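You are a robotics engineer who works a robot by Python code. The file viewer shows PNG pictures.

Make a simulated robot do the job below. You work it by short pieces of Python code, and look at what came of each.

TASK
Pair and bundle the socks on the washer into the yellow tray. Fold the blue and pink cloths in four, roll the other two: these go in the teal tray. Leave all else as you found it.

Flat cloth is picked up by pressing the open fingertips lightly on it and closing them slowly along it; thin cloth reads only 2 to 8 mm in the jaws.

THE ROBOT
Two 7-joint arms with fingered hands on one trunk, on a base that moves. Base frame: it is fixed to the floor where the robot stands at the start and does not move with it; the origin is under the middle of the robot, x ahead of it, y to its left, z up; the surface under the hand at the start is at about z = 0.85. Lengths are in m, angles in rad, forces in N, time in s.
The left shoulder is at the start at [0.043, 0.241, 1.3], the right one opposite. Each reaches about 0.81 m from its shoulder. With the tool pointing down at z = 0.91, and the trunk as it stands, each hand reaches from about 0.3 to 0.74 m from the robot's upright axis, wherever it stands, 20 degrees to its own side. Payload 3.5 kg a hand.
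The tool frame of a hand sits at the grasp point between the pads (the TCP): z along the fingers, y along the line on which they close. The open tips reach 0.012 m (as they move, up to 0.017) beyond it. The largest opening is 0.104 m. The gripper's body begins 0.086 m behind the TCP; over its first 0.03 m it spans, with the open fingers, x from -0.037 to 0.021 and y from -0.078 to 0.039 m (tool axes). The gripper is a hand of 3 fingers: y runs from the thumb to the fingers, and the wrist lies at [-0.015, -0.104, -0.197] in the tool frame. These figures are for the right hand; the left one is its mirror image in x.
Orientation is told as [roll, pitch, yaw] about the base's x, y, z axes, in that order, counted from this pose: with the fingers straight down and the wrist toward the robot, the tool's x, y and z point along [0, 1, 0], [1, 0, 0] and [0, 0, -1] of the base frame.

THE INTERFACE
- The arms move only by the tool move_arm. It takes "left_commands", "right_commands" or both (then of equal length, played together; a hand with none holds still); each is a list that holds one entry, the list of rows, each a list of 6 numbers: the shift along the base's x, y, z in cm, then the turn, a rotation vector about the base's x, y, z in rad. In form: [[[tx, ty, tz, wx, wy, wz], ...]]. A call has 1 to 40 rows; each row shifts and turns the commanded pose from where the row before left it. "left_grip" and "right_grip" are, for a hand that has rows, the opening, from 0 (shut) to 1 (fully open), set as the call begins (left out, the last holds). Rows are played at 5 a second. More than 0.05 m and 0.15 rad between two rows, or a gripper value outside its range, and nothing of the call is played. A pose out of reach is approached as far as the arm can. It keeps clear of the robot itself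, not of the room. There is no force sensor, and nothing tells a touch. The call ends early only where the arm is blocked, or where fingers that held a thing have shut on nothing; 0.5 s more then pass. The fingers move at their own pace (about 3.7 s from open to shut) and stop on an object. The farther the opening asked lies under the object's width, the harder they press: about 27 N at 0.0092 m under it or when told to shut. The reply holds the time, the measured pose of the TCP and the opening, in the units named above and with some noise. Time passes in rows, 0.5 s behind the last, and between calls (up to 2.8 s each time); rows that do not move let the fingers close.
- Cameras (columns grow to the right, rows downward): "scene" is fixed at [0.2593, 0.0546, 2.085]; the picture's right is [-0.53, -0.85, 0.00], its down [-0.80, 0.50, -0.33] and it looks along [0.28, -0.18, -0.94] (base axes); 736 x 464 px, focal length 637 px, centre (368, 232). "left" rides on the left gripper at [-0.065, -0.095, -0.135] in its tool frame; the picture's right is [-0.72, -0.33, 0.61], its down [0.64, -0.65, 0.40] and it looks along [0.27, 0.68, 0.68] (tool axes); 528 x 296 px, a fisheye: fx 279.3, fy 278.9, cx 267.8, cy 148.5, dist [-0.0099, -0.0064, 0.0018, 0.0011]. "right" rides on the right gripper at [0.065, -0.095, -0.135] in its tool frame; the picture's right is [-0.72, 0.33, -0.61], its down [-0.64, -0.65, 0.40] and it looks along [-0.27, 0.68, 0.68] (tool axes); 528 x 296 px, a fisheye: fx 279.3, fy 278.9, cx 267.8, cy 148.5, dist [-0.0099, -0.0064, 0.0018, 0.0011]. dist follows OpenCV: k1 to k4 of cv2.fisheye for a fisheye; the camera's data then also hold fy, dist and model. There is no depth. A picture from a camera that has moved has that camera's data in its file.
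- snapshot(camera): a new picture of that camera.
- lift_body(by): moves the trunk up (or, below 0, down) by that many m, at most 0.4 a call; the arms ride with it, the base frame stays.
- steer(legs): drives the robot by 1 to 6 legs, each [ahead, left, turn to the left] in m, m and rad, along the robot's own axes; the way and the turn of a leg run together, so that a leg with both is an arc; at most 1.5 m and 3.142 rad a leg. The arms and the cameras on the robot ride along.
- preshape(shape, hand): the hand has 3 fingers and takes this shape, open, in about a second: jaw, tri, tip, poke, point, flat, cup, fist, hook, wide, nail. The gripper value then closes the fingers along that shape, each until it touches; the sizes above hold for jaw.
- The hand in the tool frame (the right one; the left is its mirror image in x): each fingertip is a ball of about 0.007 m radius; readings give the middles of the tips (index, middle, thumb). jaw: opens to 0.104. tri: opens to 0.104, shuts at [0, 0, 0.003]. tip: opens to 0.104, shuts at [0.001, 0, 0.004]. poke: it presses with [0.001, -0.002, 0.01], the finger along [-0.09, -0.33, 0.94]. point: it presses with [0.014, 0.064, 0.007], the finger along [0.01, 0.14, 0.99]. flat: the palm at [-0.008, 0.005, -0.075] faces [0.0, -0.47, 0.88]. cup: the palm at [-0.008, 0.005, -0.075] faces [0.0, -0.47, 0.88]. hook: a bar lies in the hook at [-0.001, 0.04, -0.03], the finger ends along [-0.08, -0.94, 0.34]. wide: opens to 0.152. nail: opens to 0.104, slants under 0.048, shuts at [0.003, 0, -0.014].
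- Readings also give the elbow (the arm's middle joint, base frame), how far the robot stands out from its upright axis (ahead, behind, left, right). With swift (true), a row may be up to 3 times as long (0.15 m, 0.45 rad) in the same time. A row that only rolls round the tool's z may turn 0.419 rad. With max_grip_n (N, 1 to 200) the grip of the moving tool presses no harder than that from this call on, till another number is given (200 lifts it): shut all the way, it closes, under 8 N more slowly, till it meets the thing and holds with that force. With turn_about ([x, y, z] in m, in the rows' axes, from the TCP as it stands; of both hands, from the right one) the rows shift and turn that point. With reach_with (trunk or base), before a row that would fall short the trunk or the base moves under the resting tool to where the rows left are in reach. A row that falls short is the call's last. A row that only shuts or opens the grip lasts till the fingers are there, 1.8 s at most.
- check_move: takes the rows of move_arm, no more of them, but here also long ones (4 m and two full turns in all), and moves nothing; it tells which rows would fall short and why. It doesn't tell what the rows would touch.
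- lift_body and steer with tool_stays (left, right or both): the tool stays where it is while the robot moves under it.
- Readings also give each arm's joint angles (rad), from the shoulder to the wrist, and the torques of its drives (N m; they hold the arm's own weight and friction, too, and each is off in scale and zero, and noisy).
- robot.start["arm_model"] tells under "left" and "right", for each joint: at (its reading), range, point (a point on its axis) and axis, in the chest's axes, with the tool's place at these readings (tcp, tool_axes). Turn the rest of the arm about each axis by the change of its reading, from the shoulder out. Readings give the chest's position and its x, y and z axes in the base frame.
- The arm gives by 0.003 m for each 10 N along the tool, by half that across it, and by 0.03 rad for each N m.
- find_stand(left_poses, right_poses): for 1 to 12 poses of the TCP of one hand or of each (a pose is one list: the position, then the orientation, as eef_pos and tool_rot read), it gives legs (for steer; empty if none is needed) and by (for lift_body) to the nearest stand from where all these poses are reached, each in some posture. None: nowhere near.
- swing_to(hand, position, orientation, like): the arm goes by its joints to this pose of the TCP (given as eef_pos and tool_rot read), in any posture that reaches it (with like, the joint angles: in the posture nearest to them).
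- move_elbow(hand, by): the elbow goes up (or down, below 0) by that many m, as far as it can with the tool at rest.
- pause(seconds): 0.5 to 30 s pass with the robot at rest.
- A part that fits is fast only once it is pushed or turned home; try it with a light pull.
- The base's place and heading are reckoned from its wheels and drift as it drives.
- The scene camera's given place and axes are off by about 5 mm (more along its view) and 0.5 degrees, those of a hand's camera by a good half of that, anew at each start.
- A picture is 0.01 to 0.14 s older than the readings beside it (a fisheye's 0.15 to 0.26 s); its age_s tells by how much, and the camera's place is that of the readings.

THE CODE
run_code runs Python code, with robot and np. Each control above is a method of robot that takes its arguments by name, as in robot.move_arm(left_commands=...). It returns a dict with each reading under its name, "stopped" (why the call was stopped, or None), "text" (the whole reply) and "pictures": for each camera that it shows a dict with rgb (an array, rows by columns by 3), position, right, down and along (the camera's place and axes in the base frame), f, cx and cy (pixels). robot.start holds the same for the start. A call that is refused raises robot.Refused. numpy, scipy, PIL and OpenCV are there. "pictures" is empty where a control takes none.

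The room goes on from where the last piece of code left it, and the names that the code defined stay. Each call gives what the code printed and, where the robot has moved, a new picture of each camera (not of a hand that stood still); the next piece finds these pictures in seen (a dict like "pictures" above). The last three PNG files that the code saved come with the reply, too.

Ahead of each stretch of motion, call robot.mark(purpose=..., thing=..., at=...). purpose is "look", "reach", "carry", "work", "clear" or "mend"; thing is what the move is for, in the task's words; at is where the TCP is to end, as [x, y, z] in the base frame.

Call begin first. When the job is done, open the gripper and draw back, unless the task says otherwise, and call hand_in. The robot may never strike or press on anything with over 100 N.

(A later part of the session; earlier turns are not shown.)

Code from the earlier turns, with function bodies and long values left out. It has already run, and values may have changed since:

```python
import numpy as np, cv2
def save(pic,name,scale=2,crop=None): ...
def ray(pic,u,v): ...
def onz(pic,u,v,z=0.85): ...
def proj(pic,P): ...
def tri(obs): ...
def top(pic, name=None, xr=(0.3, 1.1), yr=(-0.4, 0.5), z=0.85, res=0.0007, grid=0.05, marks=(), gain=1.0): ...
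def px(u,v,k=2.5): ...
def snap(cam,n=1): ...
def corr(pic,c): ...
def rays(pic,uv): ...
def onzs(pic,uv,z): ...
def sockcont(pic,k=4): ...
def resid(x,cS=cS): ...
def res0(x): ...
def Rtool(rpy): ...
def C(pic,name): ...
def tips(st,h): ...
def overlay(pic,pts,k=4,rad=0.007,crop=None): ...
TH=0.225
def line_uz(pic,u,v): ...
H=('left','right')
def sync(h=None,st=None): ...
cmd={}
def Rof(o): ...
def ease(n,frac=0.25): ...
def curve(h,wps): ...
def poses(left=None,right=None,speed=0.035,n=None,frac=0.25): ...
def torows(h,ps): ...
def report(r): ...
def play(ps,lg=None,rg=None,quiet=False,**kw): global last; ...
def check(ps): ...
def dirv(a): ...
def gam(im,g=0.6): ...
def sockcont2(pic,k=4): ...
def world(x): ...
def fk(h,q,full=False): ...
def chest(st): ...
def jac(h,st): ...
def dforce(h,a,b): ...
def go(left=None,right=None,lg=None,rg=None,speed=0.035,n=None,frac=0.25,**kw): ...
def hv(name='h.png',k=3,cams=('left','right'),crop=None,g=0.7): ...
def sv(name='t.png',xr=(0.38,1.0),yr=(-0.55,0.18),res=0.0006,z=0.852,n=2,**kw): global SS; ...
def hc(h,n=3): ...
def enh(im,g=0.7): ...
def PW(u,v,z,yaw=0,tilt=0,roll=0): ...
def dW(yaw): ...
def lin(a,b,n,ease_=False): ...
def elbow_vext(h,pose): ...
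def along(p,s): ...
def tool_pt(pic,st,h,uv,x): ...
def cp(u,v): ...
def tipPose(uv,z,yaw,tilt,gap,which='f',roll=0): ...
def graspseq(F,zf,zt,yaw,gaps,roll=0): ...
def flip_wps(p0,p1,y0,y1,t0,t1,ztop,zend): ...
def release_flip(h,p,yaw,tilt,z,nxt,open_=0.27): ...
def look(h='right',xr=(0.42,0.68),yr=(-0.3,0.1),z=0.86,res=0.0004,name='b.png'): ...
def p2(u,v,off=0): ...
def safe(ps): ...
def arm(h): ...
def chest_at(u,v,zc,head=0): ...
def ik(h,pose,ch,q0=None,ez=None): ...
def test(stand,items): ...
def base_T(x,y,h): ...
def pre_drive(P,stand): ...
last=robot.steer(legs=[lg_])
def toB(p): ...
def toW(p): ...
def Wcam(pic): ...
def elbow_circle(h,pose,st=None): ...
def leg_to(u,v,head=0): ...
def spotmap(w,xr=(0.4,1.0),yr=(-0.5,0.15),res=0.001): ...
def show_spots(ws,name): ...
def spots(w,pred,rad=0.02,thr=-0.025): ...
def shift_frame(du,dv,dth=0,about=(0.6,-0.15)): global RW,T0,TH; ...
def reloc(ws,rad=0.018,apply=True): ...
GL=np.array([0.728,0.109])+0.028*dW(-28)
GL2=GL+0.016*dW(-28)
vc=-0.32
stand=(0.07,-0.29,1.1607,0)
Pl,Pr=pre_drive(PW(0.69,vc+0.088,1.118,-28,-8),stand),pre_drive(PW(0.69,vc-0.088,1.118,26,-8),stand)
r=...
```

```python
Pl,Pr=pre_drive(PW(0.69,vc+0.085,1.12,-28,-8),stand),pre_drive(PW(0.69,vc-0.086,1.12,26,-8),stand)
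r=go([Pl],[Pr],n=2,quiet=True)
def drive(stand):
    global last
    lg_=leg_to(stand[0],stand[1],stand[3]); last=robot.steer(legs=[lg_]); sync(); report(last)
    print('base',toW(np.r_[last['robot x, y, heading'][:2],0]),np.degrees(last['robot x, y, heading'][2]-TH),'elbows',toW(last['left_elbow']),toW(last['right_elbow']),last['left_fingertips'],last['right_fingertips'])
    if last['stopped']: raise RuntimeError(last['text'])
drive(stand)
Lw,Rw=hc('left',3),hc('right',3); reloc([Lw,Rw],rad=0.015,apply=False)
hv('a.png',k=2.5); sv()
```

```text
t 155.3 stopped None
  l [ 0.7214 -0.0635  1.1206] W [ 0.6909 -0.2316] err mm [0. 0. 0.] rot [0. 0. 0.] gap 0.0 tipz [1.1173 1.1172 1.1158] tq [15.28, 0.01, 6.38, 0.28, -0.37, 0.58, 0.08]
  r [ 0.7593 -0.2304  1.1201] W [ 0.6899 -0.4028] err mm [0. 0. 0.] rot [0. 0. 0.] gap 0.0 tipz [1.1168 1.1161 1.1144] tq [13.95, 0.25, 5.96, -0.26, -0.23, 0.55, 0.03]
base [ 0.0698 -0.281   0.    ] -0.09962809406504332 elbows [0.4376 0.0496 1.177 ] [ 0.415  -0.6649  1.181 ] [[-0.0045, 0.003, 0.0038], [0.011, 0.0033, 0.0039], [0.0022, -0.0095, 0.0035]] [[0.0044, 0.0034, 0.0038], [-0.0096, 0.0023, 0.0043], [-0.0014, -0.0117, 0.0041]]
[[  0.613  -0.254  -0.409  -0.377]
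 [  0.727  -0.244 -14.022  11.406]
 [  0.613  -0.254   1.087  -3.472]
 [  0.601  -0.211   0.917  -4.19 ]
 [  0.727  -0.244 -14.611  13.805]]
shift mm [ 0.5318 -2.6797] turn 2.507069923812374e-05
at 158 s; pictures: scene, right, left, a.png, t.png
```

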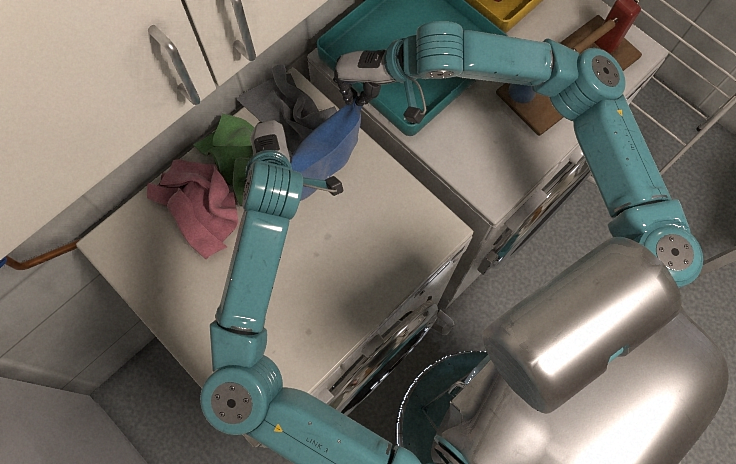

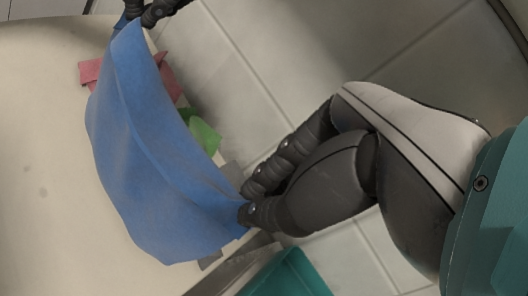

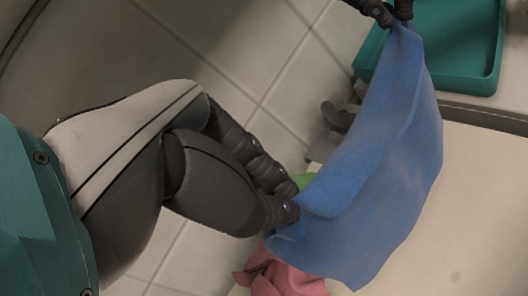

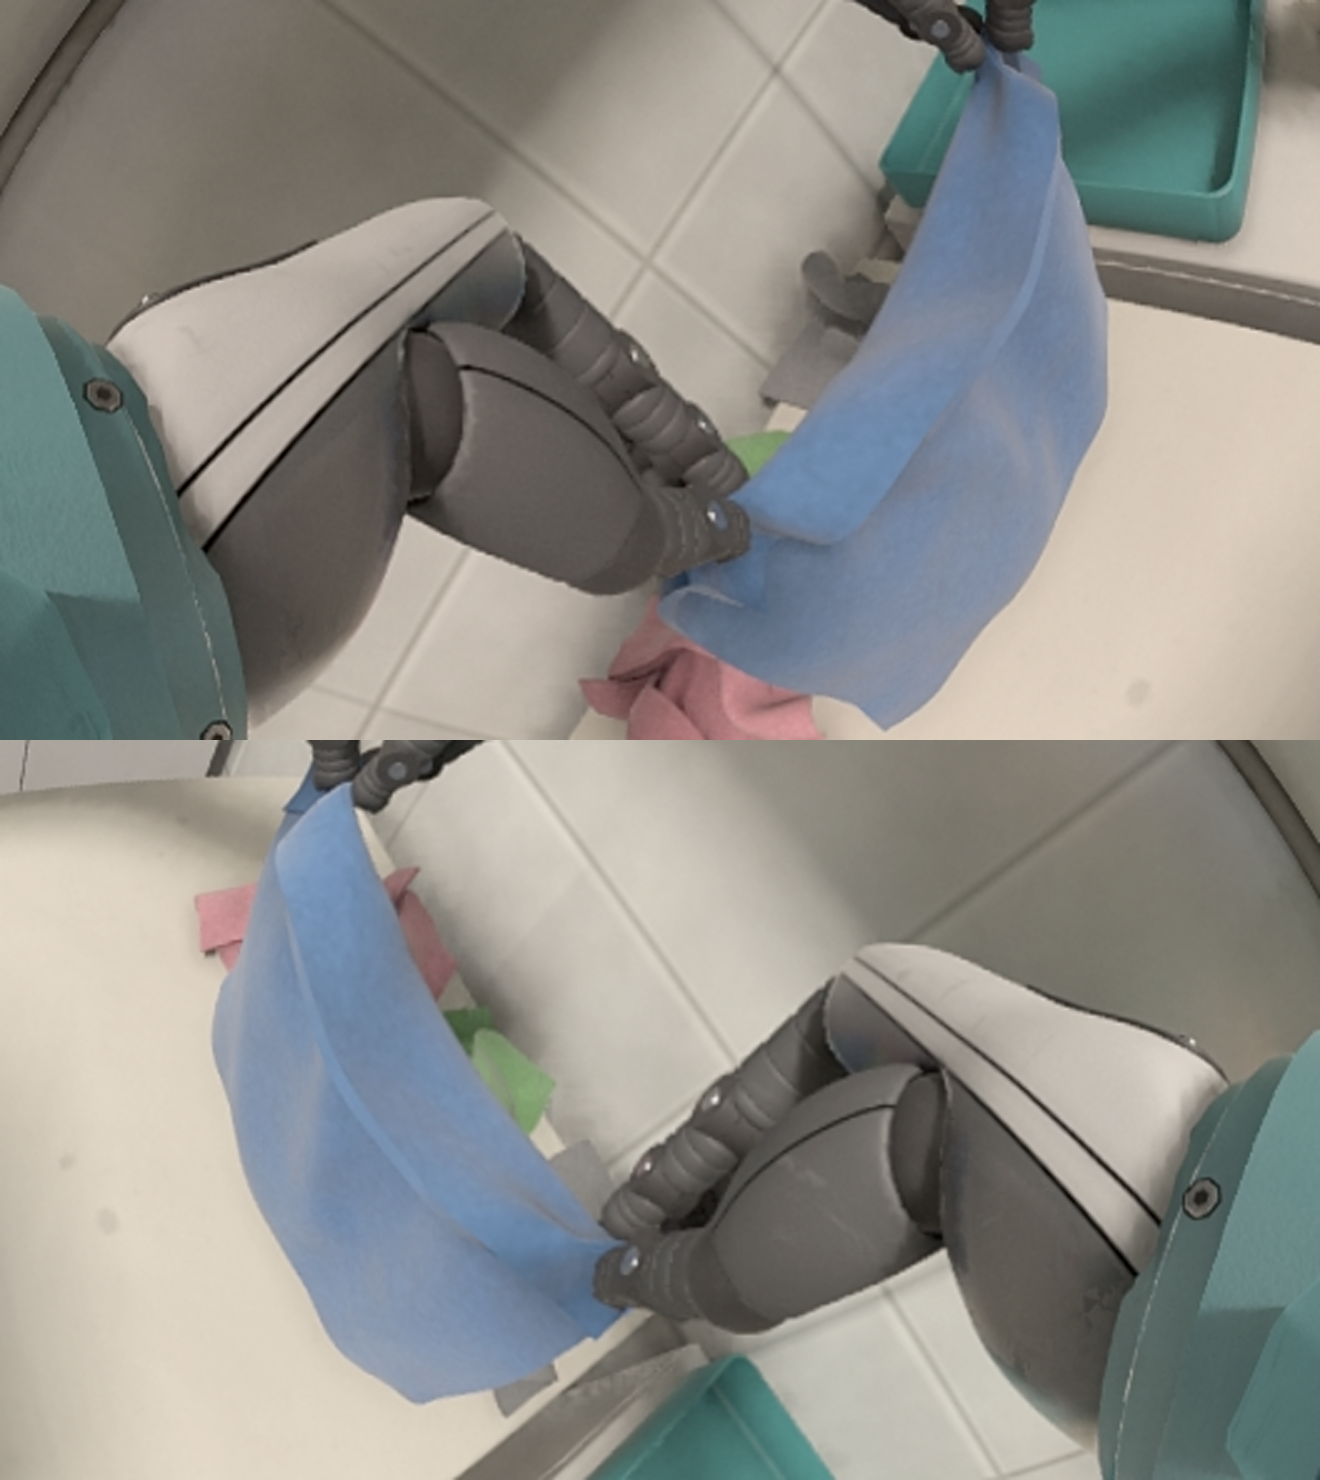

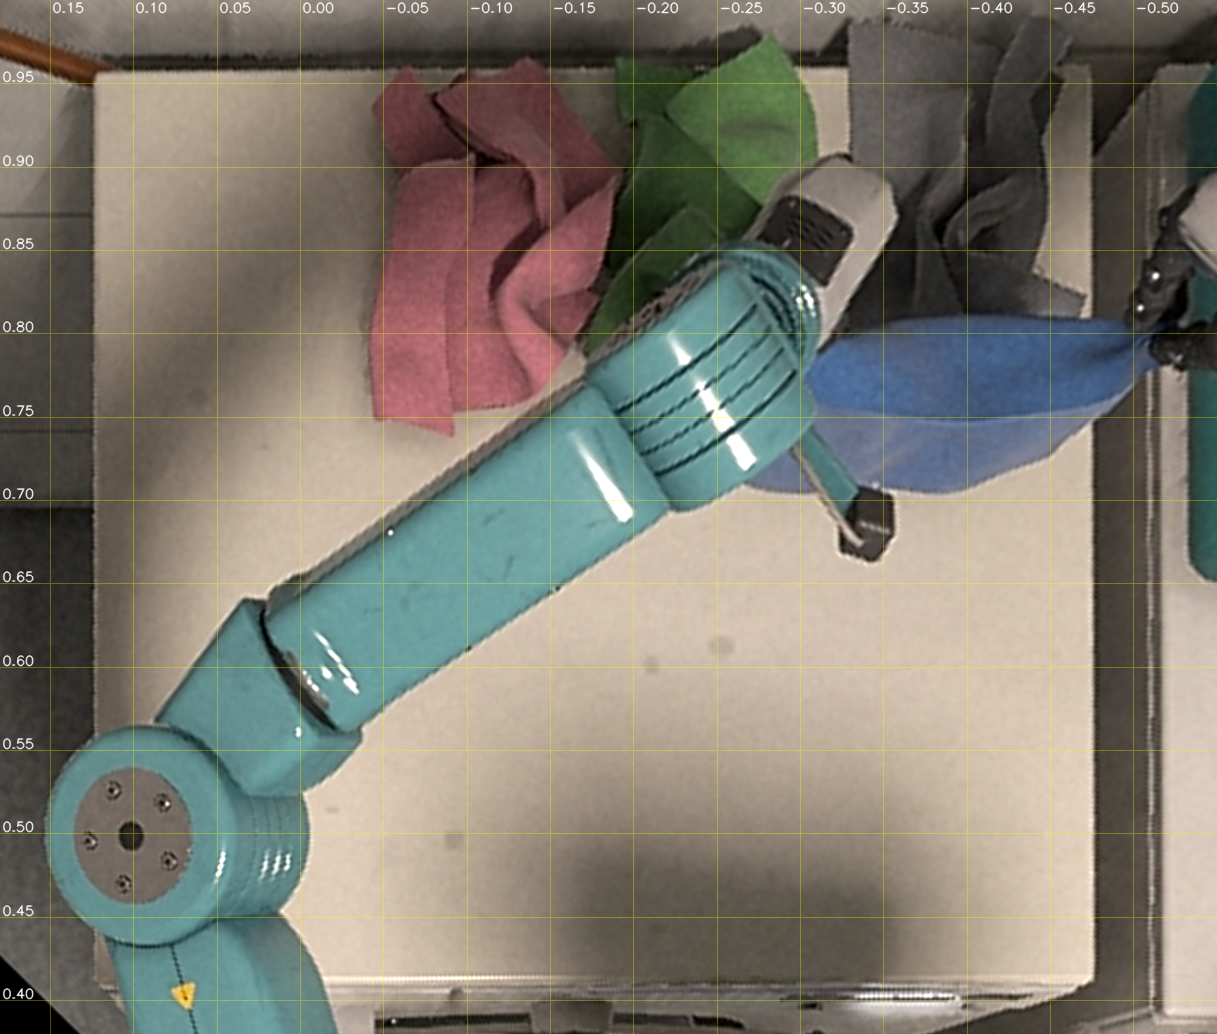

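```python
shift_frame(0.0005,-0.0027)
def two(u,z,tilt=0,half=0.086,yl=-28,yr=26,du=0,dz=0,v=None):
    v=vc if v is None else v
    return PW(u+du,v+half,z,yl,tilt),PW(u-du,v-half,z+dz,yr,tilt)
def go2(wps,**kw): return go([w[0] for w in wps],[w[1] for w in wps],**kw)
robot.mark(purpose='work',thing='blue cloth (lay out flat)',at=list(map(float,two(0.485,0.905)[1][0])))
r=go2([two(0.678,1.07,-8,dz=0.008),two(0.61,1.0,-6,dz=0.008),two(0.53,0.935,-3,du=0.003,dz=0.004),two(0.485,0.905,0,du=0.006)],speed=0.025)
hv('a.png',k=2.5); sv()
```

```text
t 162.0 stopped None
  l [ 0.5282 -0.1127  0.905 ] W [ 0.491 -0.233] err mm [-0.2  0.9  0. ] rot [ 0.001 -0.003  0.003] gap 0.0 tipz [0.9012 0.9011 0.9015] tq [10.39, 0.58, 6.17, 1.8, -0.48, 0.35, 0.03]
  r [ 0.5554 -0.2841  0.9049] W [ 0.4787 -0.4061] err mm [-0.3 -0.2 -0.1] rot [-0.002 -0.001 -0.002] gap 0.0 tipz [0.9011 0.9006 0.9008] tq [8.77, 1.45, 5.17, 1.06, -0.4, 0.22, -0.01]
  rows 16 wall 14 s
at 162 s; pictures: scene, right, left, a.png, t.png
```

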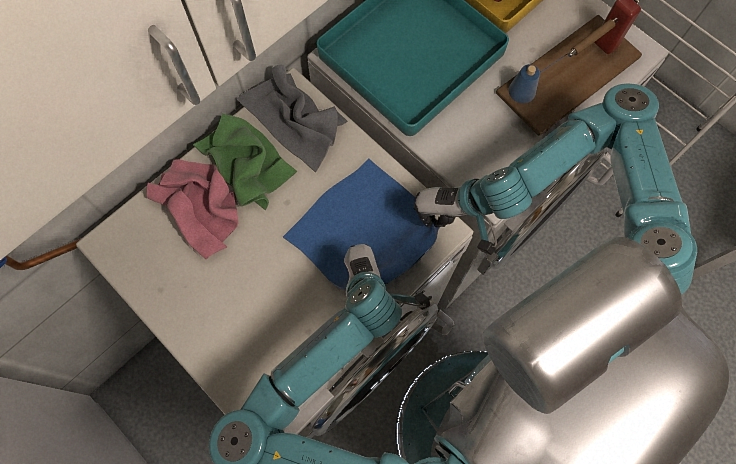

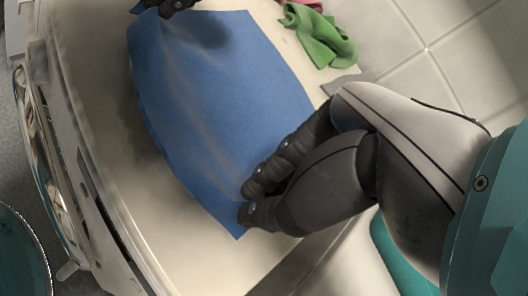

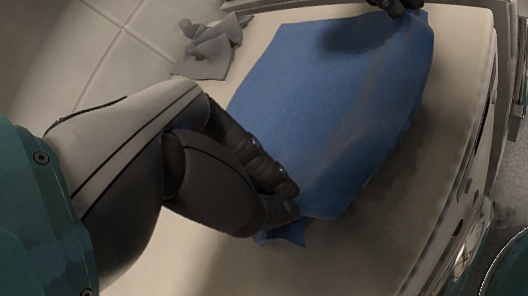

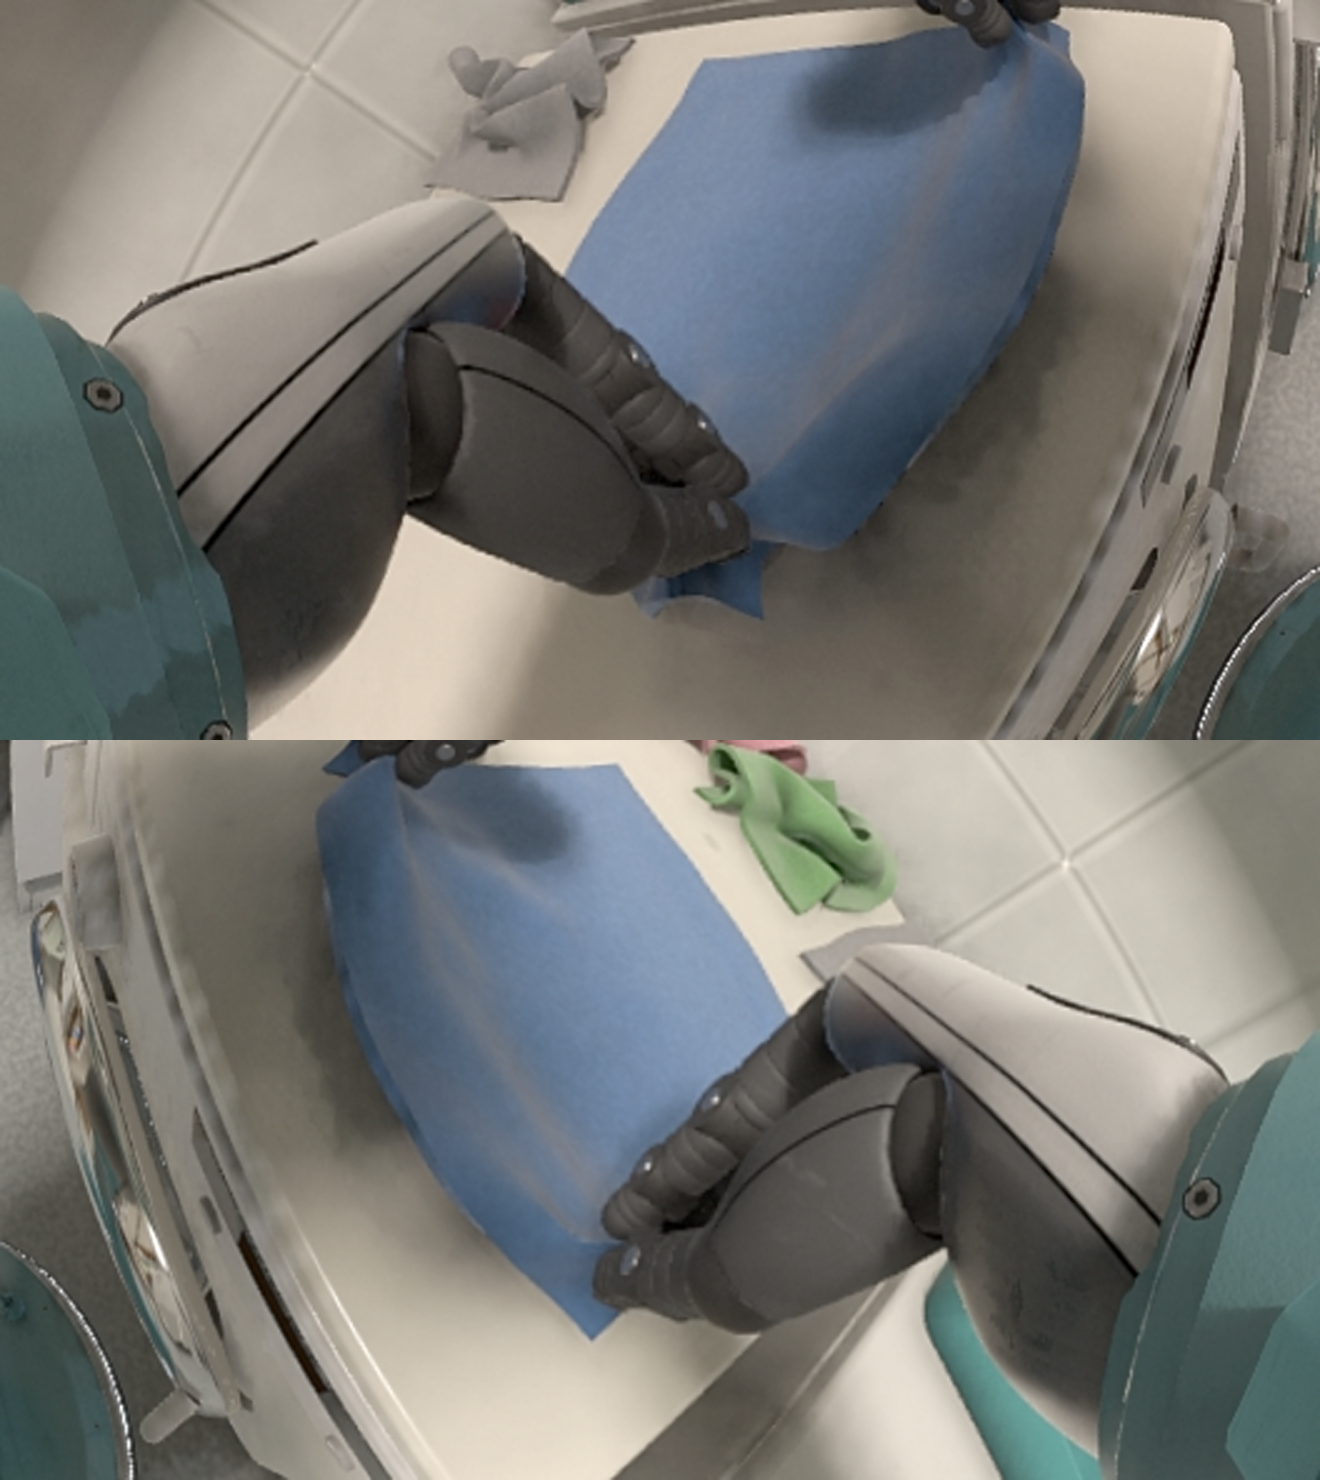

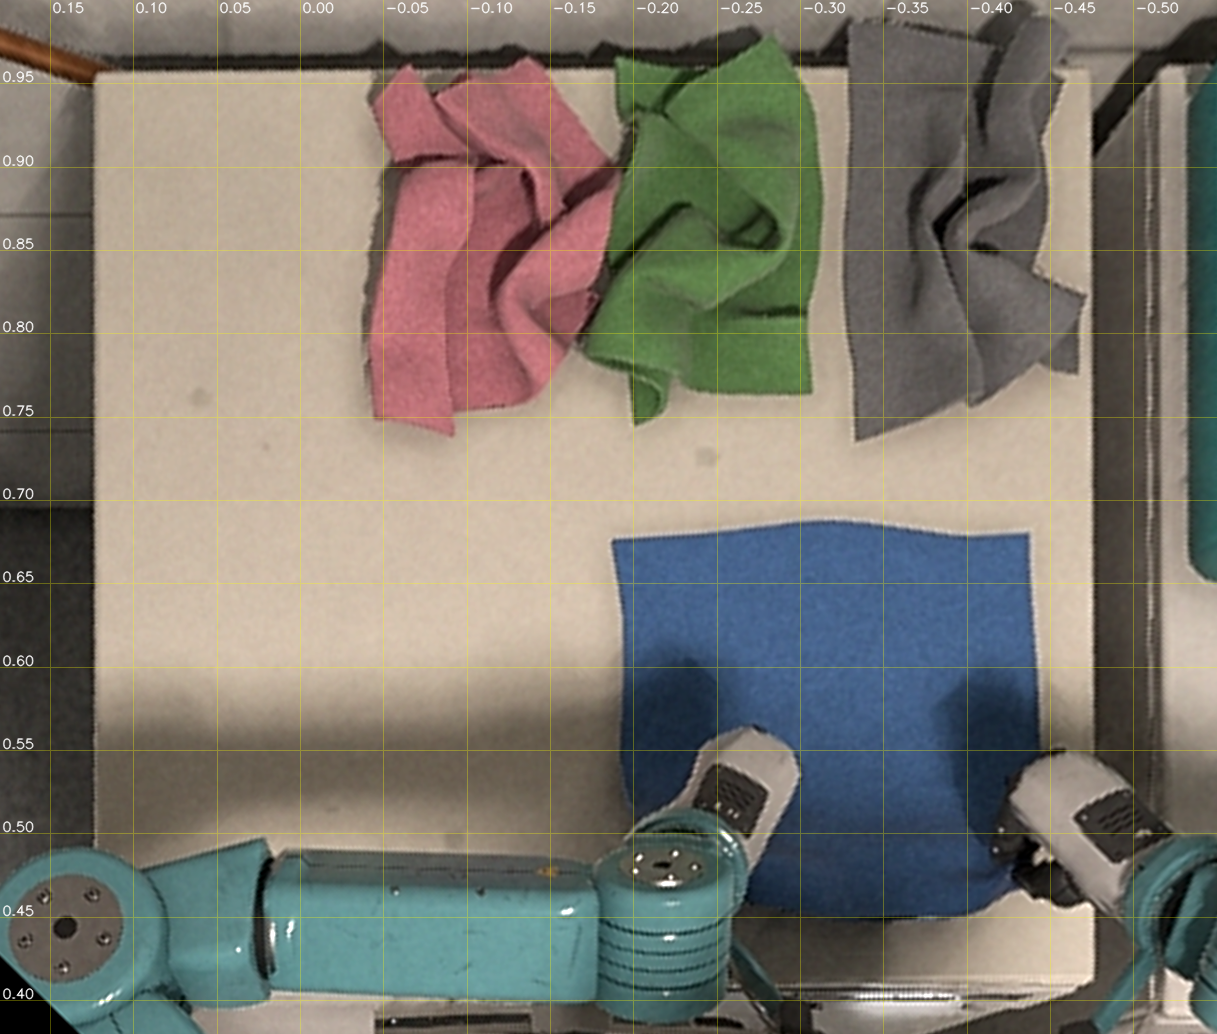

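```python
robot.mark(purpose='work',thing='blue cloth (first fold)',at=list(map(float,two(0.645,0.875)[1][0])))
r=go2([two(0.52,0.928,8,du=0.002,dz=0.004),two(0.565,0.934,18,dz=0.007,du=-0.003),two(0.615,0.912,30,dz=0.004,du=-0.007),two(0.643,0.877,38,du=-0.008,half=0.084)],speed=0.022)
hv('a.png',k=2.5); sv(xr=(0.42,0.78),yr=(-0.52,-0.1),res=0.0004,grid=0.02)
```

```text
t 164.9 stopped None
  l [ 0.6691 -0.0823  0.8774] W [ 0.6352 -0.2354] err mm [0.  0.6 0.4] rot [-0.002 -0.002 -0.001] gap 0.0 tipz [0.8726 0.8723 0.8805] tq [15.95, -0.15, 4.12, 1.52, 0.02, 0.02, 0.03]
  r [ 0.7222 -0.243   0.8778] W [ 0.6504 -0.4039] err mm [-0.6 -0.1  0.8] rot [ 0.001 -0.002  0.001] gap 0.0 tipz [0.8727 0.8751 0.8822] tq [15.73, 0.52, 3.92, 0.9, -0.01, 0.0, 0.01]
  rows 12 wall 10 s
at 165 s; pictures: scene, right, left, a.png, t.png
```

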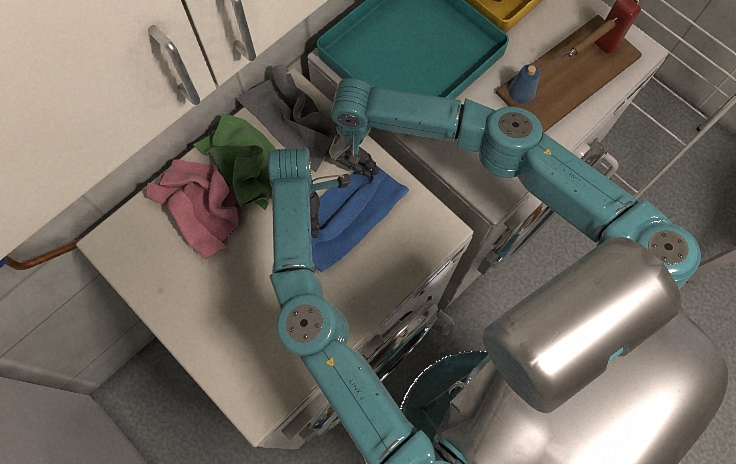

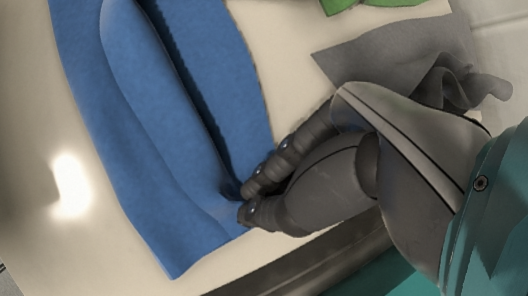

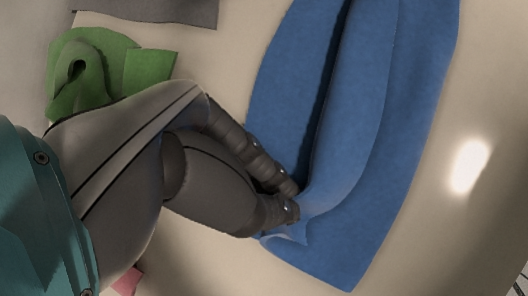

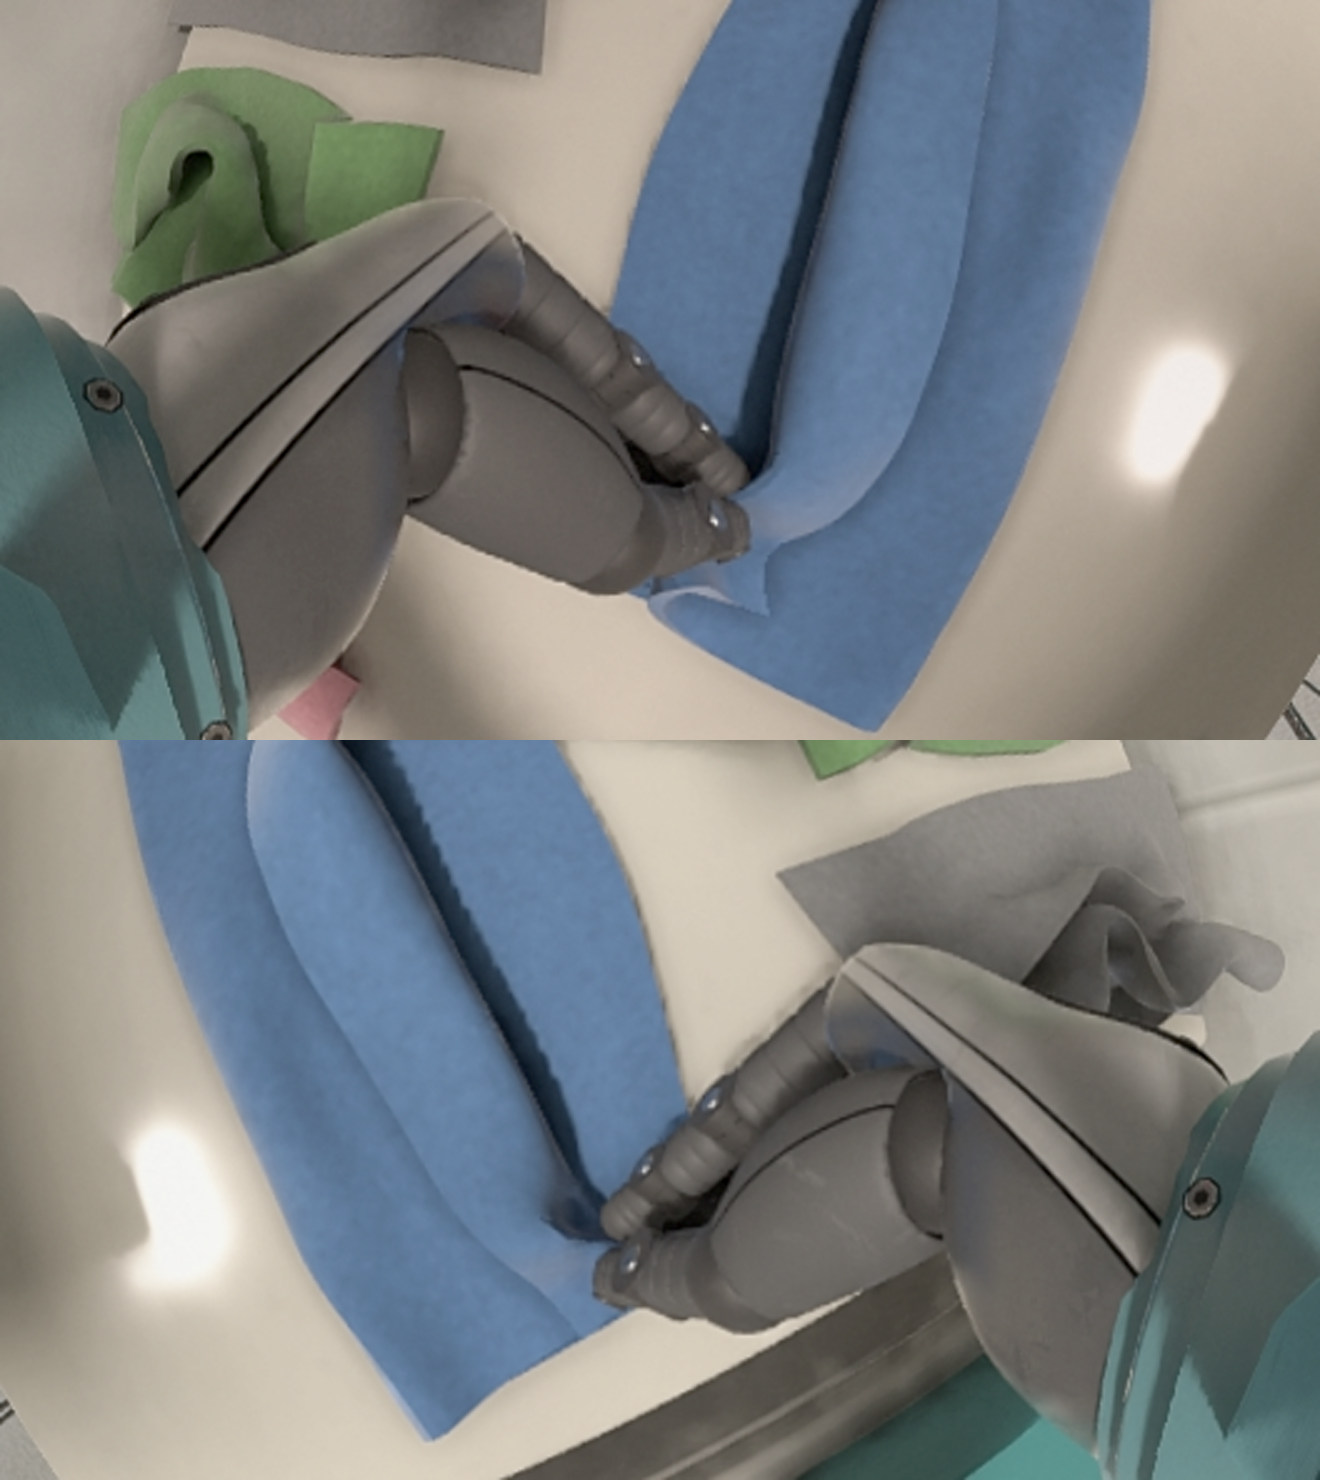

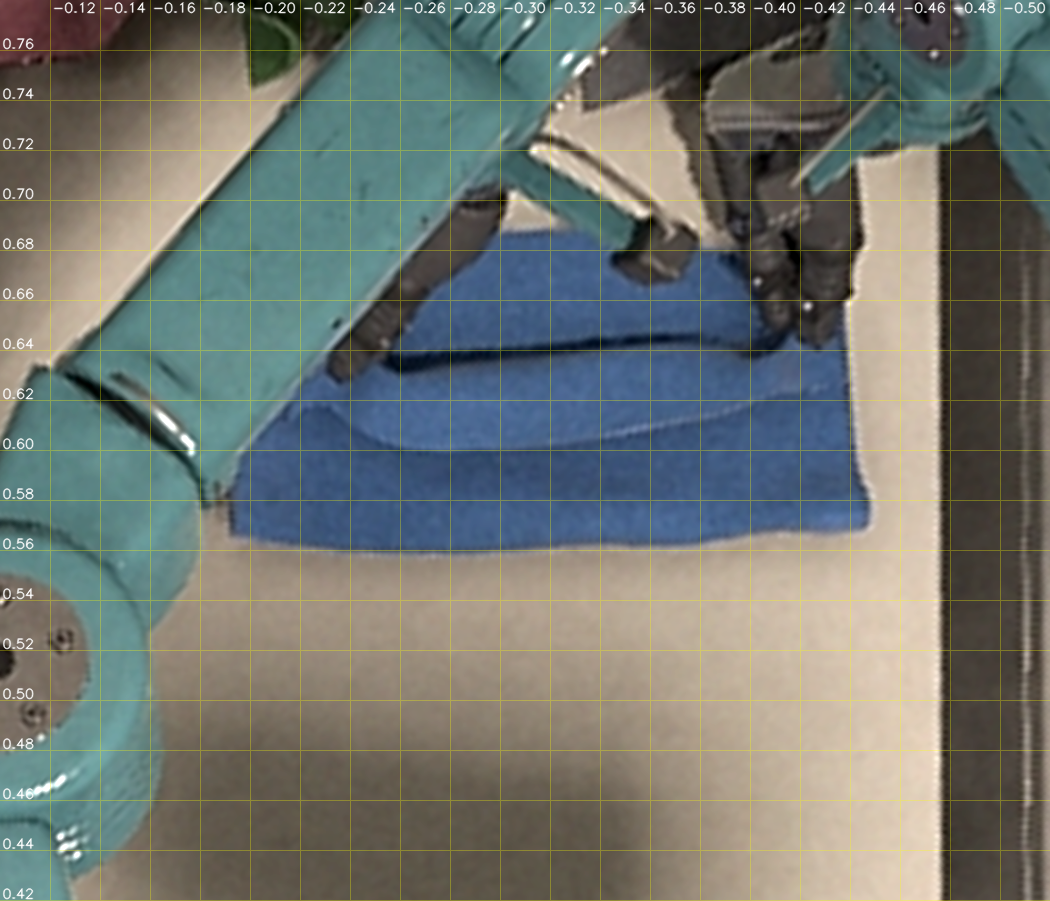

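```python
robot.mark(purpose='clear',thing='blue cloth',at=list(map(float,two(0.66,0.94)[1][0])))
a=two(0.646,0.880,38,du=-0.008,half=0.085); b=two(0.662,0.91,30,du=-0.006,half=0.095); c=two(0.655,0.945,15,half=0.125)
ps={h:lin(cmd[h],a[i],4)+lin(a[i],b[i],3)+lin(b[i],c[i],3) for i,h in enumerate(H)}
r=play(safe(ps),lg=0.22,rg=0.22)
hv('a.png',k=2.5); sv(xr=(0.42,0.78),yr=(-0.52,-0.1),res=0.0004,grid=0.02)
```

```text
t 167.6 stopped None
  l [ 0.6791 -0.037   0.9454] W [ 0.6552 -0.1935] err mm [-0.2  1.5  0.4] rot [ 0.001 -0.002 -0.003] gap 0.0238 tipz [0.9369 0.9378 0.9472] tq [15.29, -0.24, 6.71, 0.7, -0.02, 0.25, -0.04]
  r [ 0.736  -0.2824  0.9453] W [ 0.6549 -0.4454] err mm [ 0.  -0.4  0.3] rot [-0.001 -0.005  0.001] gap 0.0244 tipz [0.9363 0.9365 0.9475] tq [13.89, 0.18, 5.84, 0.26, 0.04, 0.15, -0.05]
  rows 10 wall 5 s
at 168 s; pictures: scene, right, left, a.png, t.png
```

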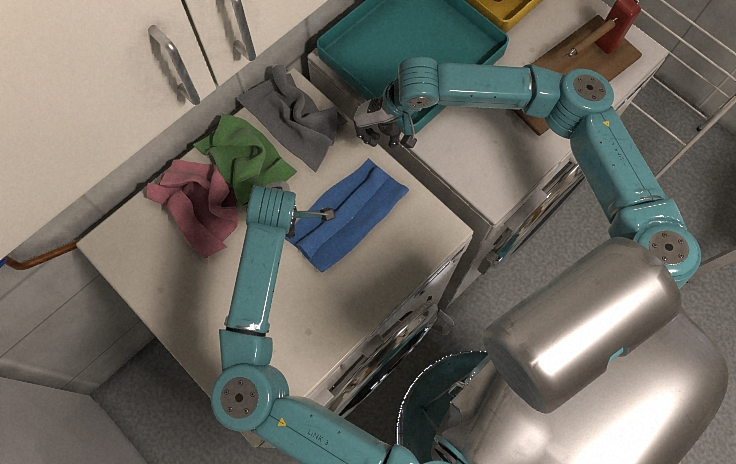

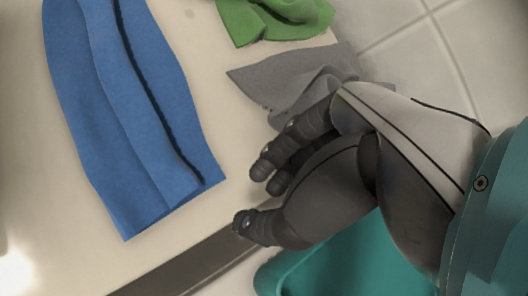

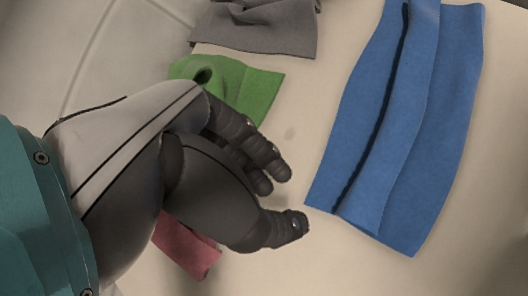

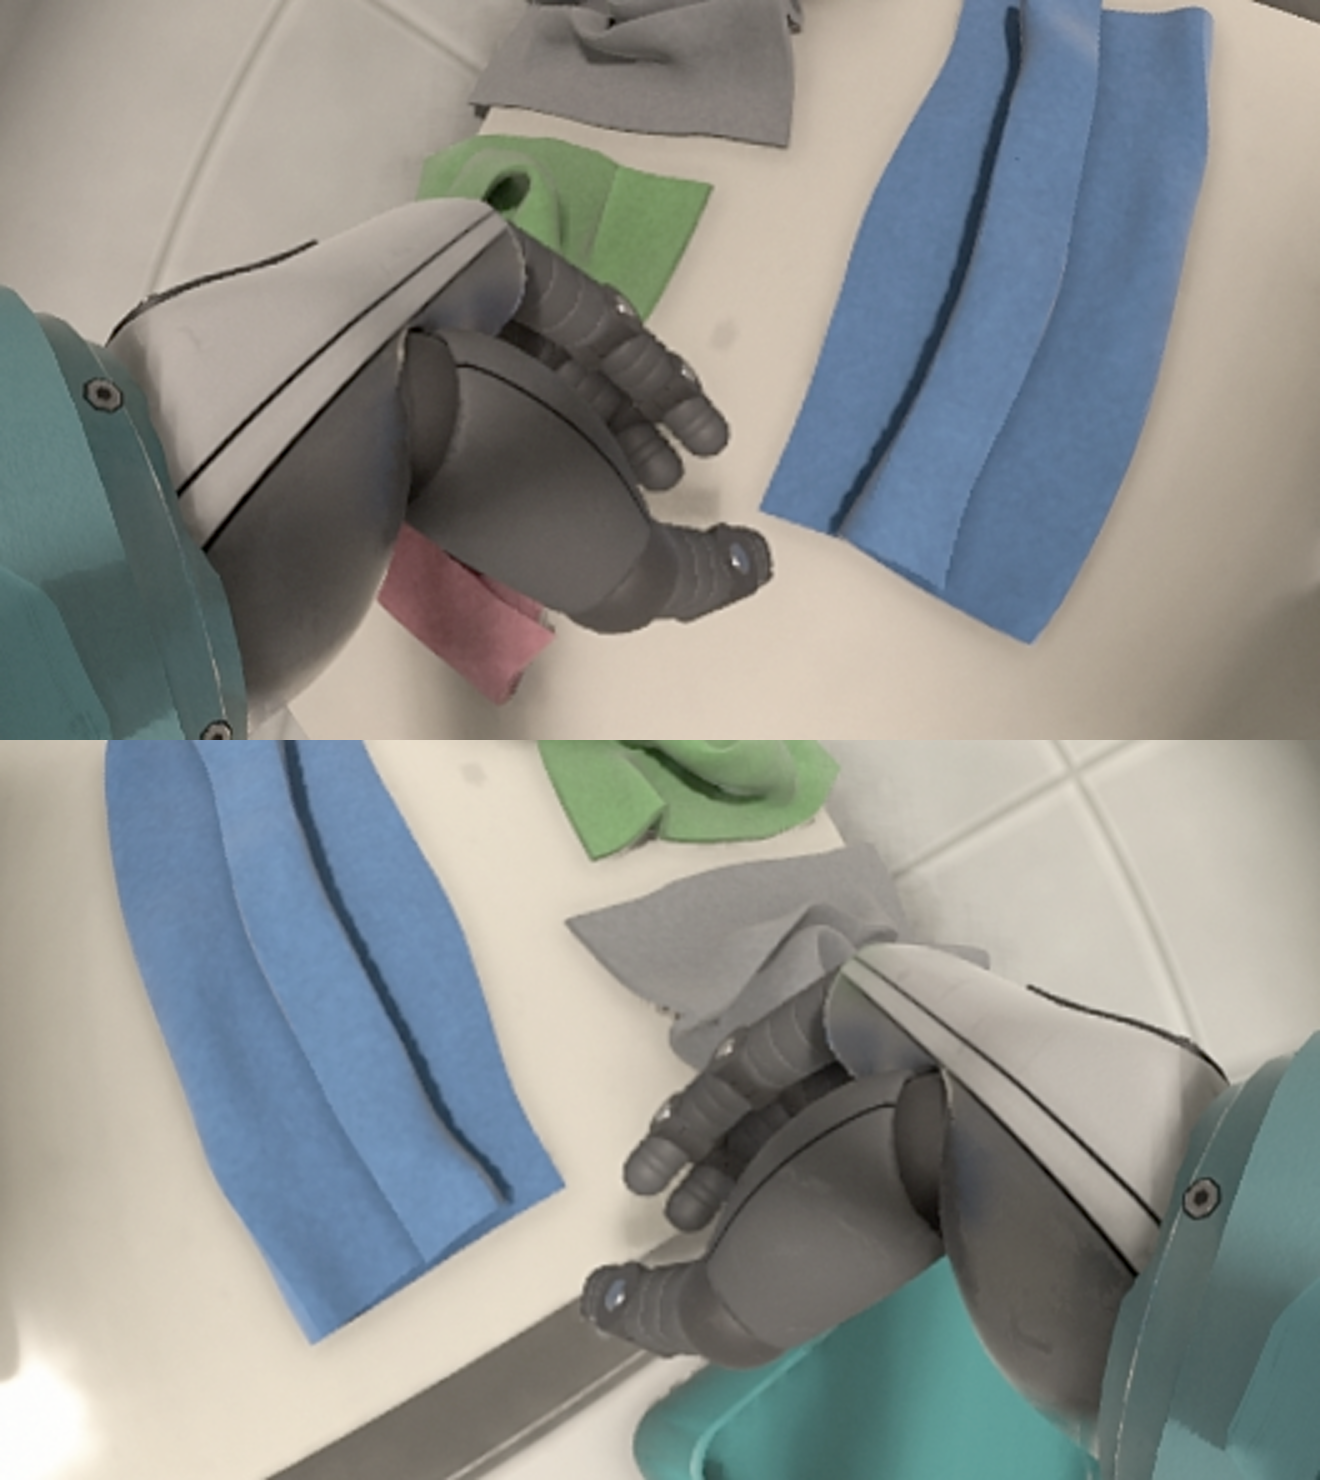

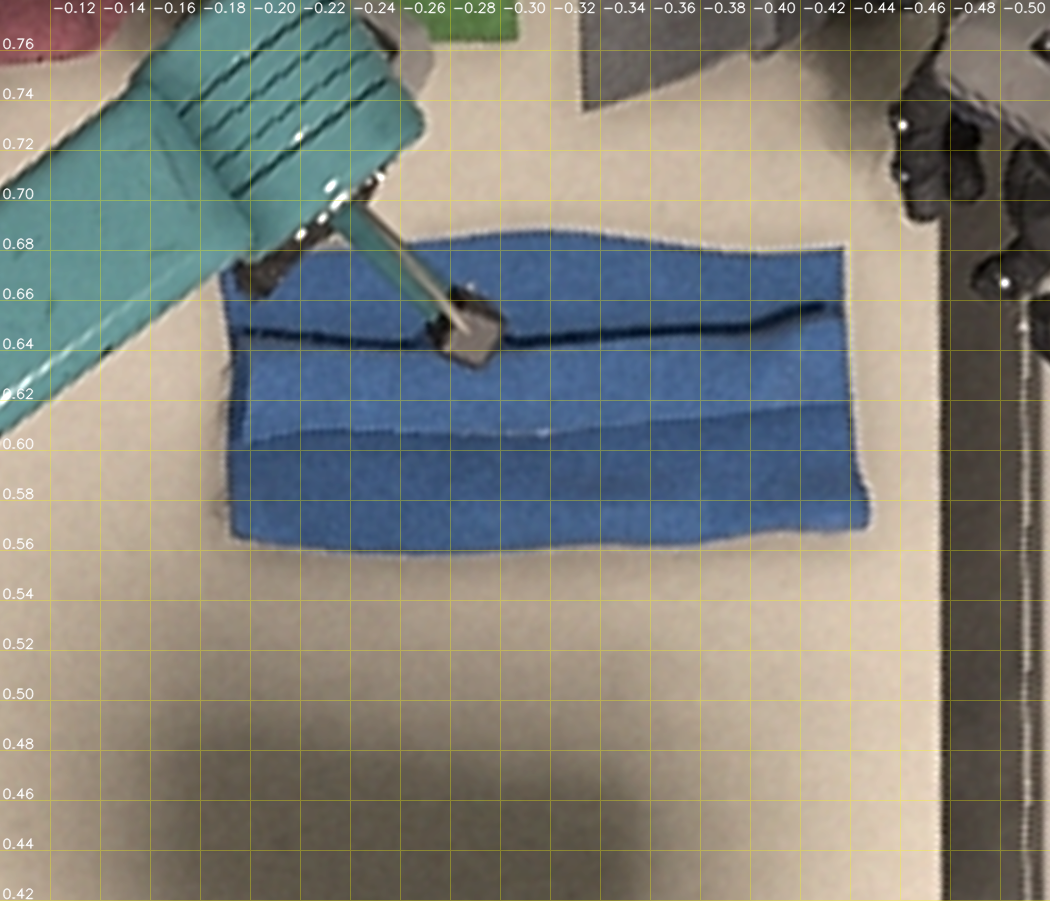

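```python
def fp(u,z,du=0.008,tilt=15,gap=0.024):
    return tipPose([u,-0.243],z,-25,tilt,gap),tipPose([u+du,-0.385],z,25,tilt,gap)
robot.mark(purpose='mend',thing='blue cloth (smooth the turned-back edge)',at=list(map(float,fp(0.69,0.87)[1][0])))
r=go2([fp(0.612,0.895),fp(0.610,0.8695)],speed=0.025,quiet=True)
r=go2([fp(0.66,0.870,du=0.005),fp(0.682,0.8695,du=0.003),fp(0.695,0.885,du=0.002),fp(0.695,0.915,du=0)],speed=0.018)
hv('a.png',k=2.5); sv(xr=(0.42,0.78),yr=(-0.52,-0.1),res=0.0004,grid=0.02)
```

```text
t 171.5 stopped None
  l [ 0.7116 -0.0719  0.9239] W [ 0.6789 -0.2349] err mm [-0.4  0.7  0.6] rot [0.    0.    0.002] gap 0.0234 tipz [0.9154 0.9163 0.9257] tq [16.15, 0.07, 5.98, 1.09, -0.16, 0.28, 0.03]
  r [ 0.7474 -0.2256  0.9242] W [ 0.6789 -0.3927] err mm [-0.2 -0.4  0.9] rot [-0.002 -0.001  0.002] gap 0.0244 tipz [0.9151 0.9153 0.9265] tq [15.06, 0.35, 5.84, 0.47, -0.05, 0.23, 0.0]
  rows 9 wall 9 s
at 171 s; pictures: scene, right, left, a.png, t.png
```

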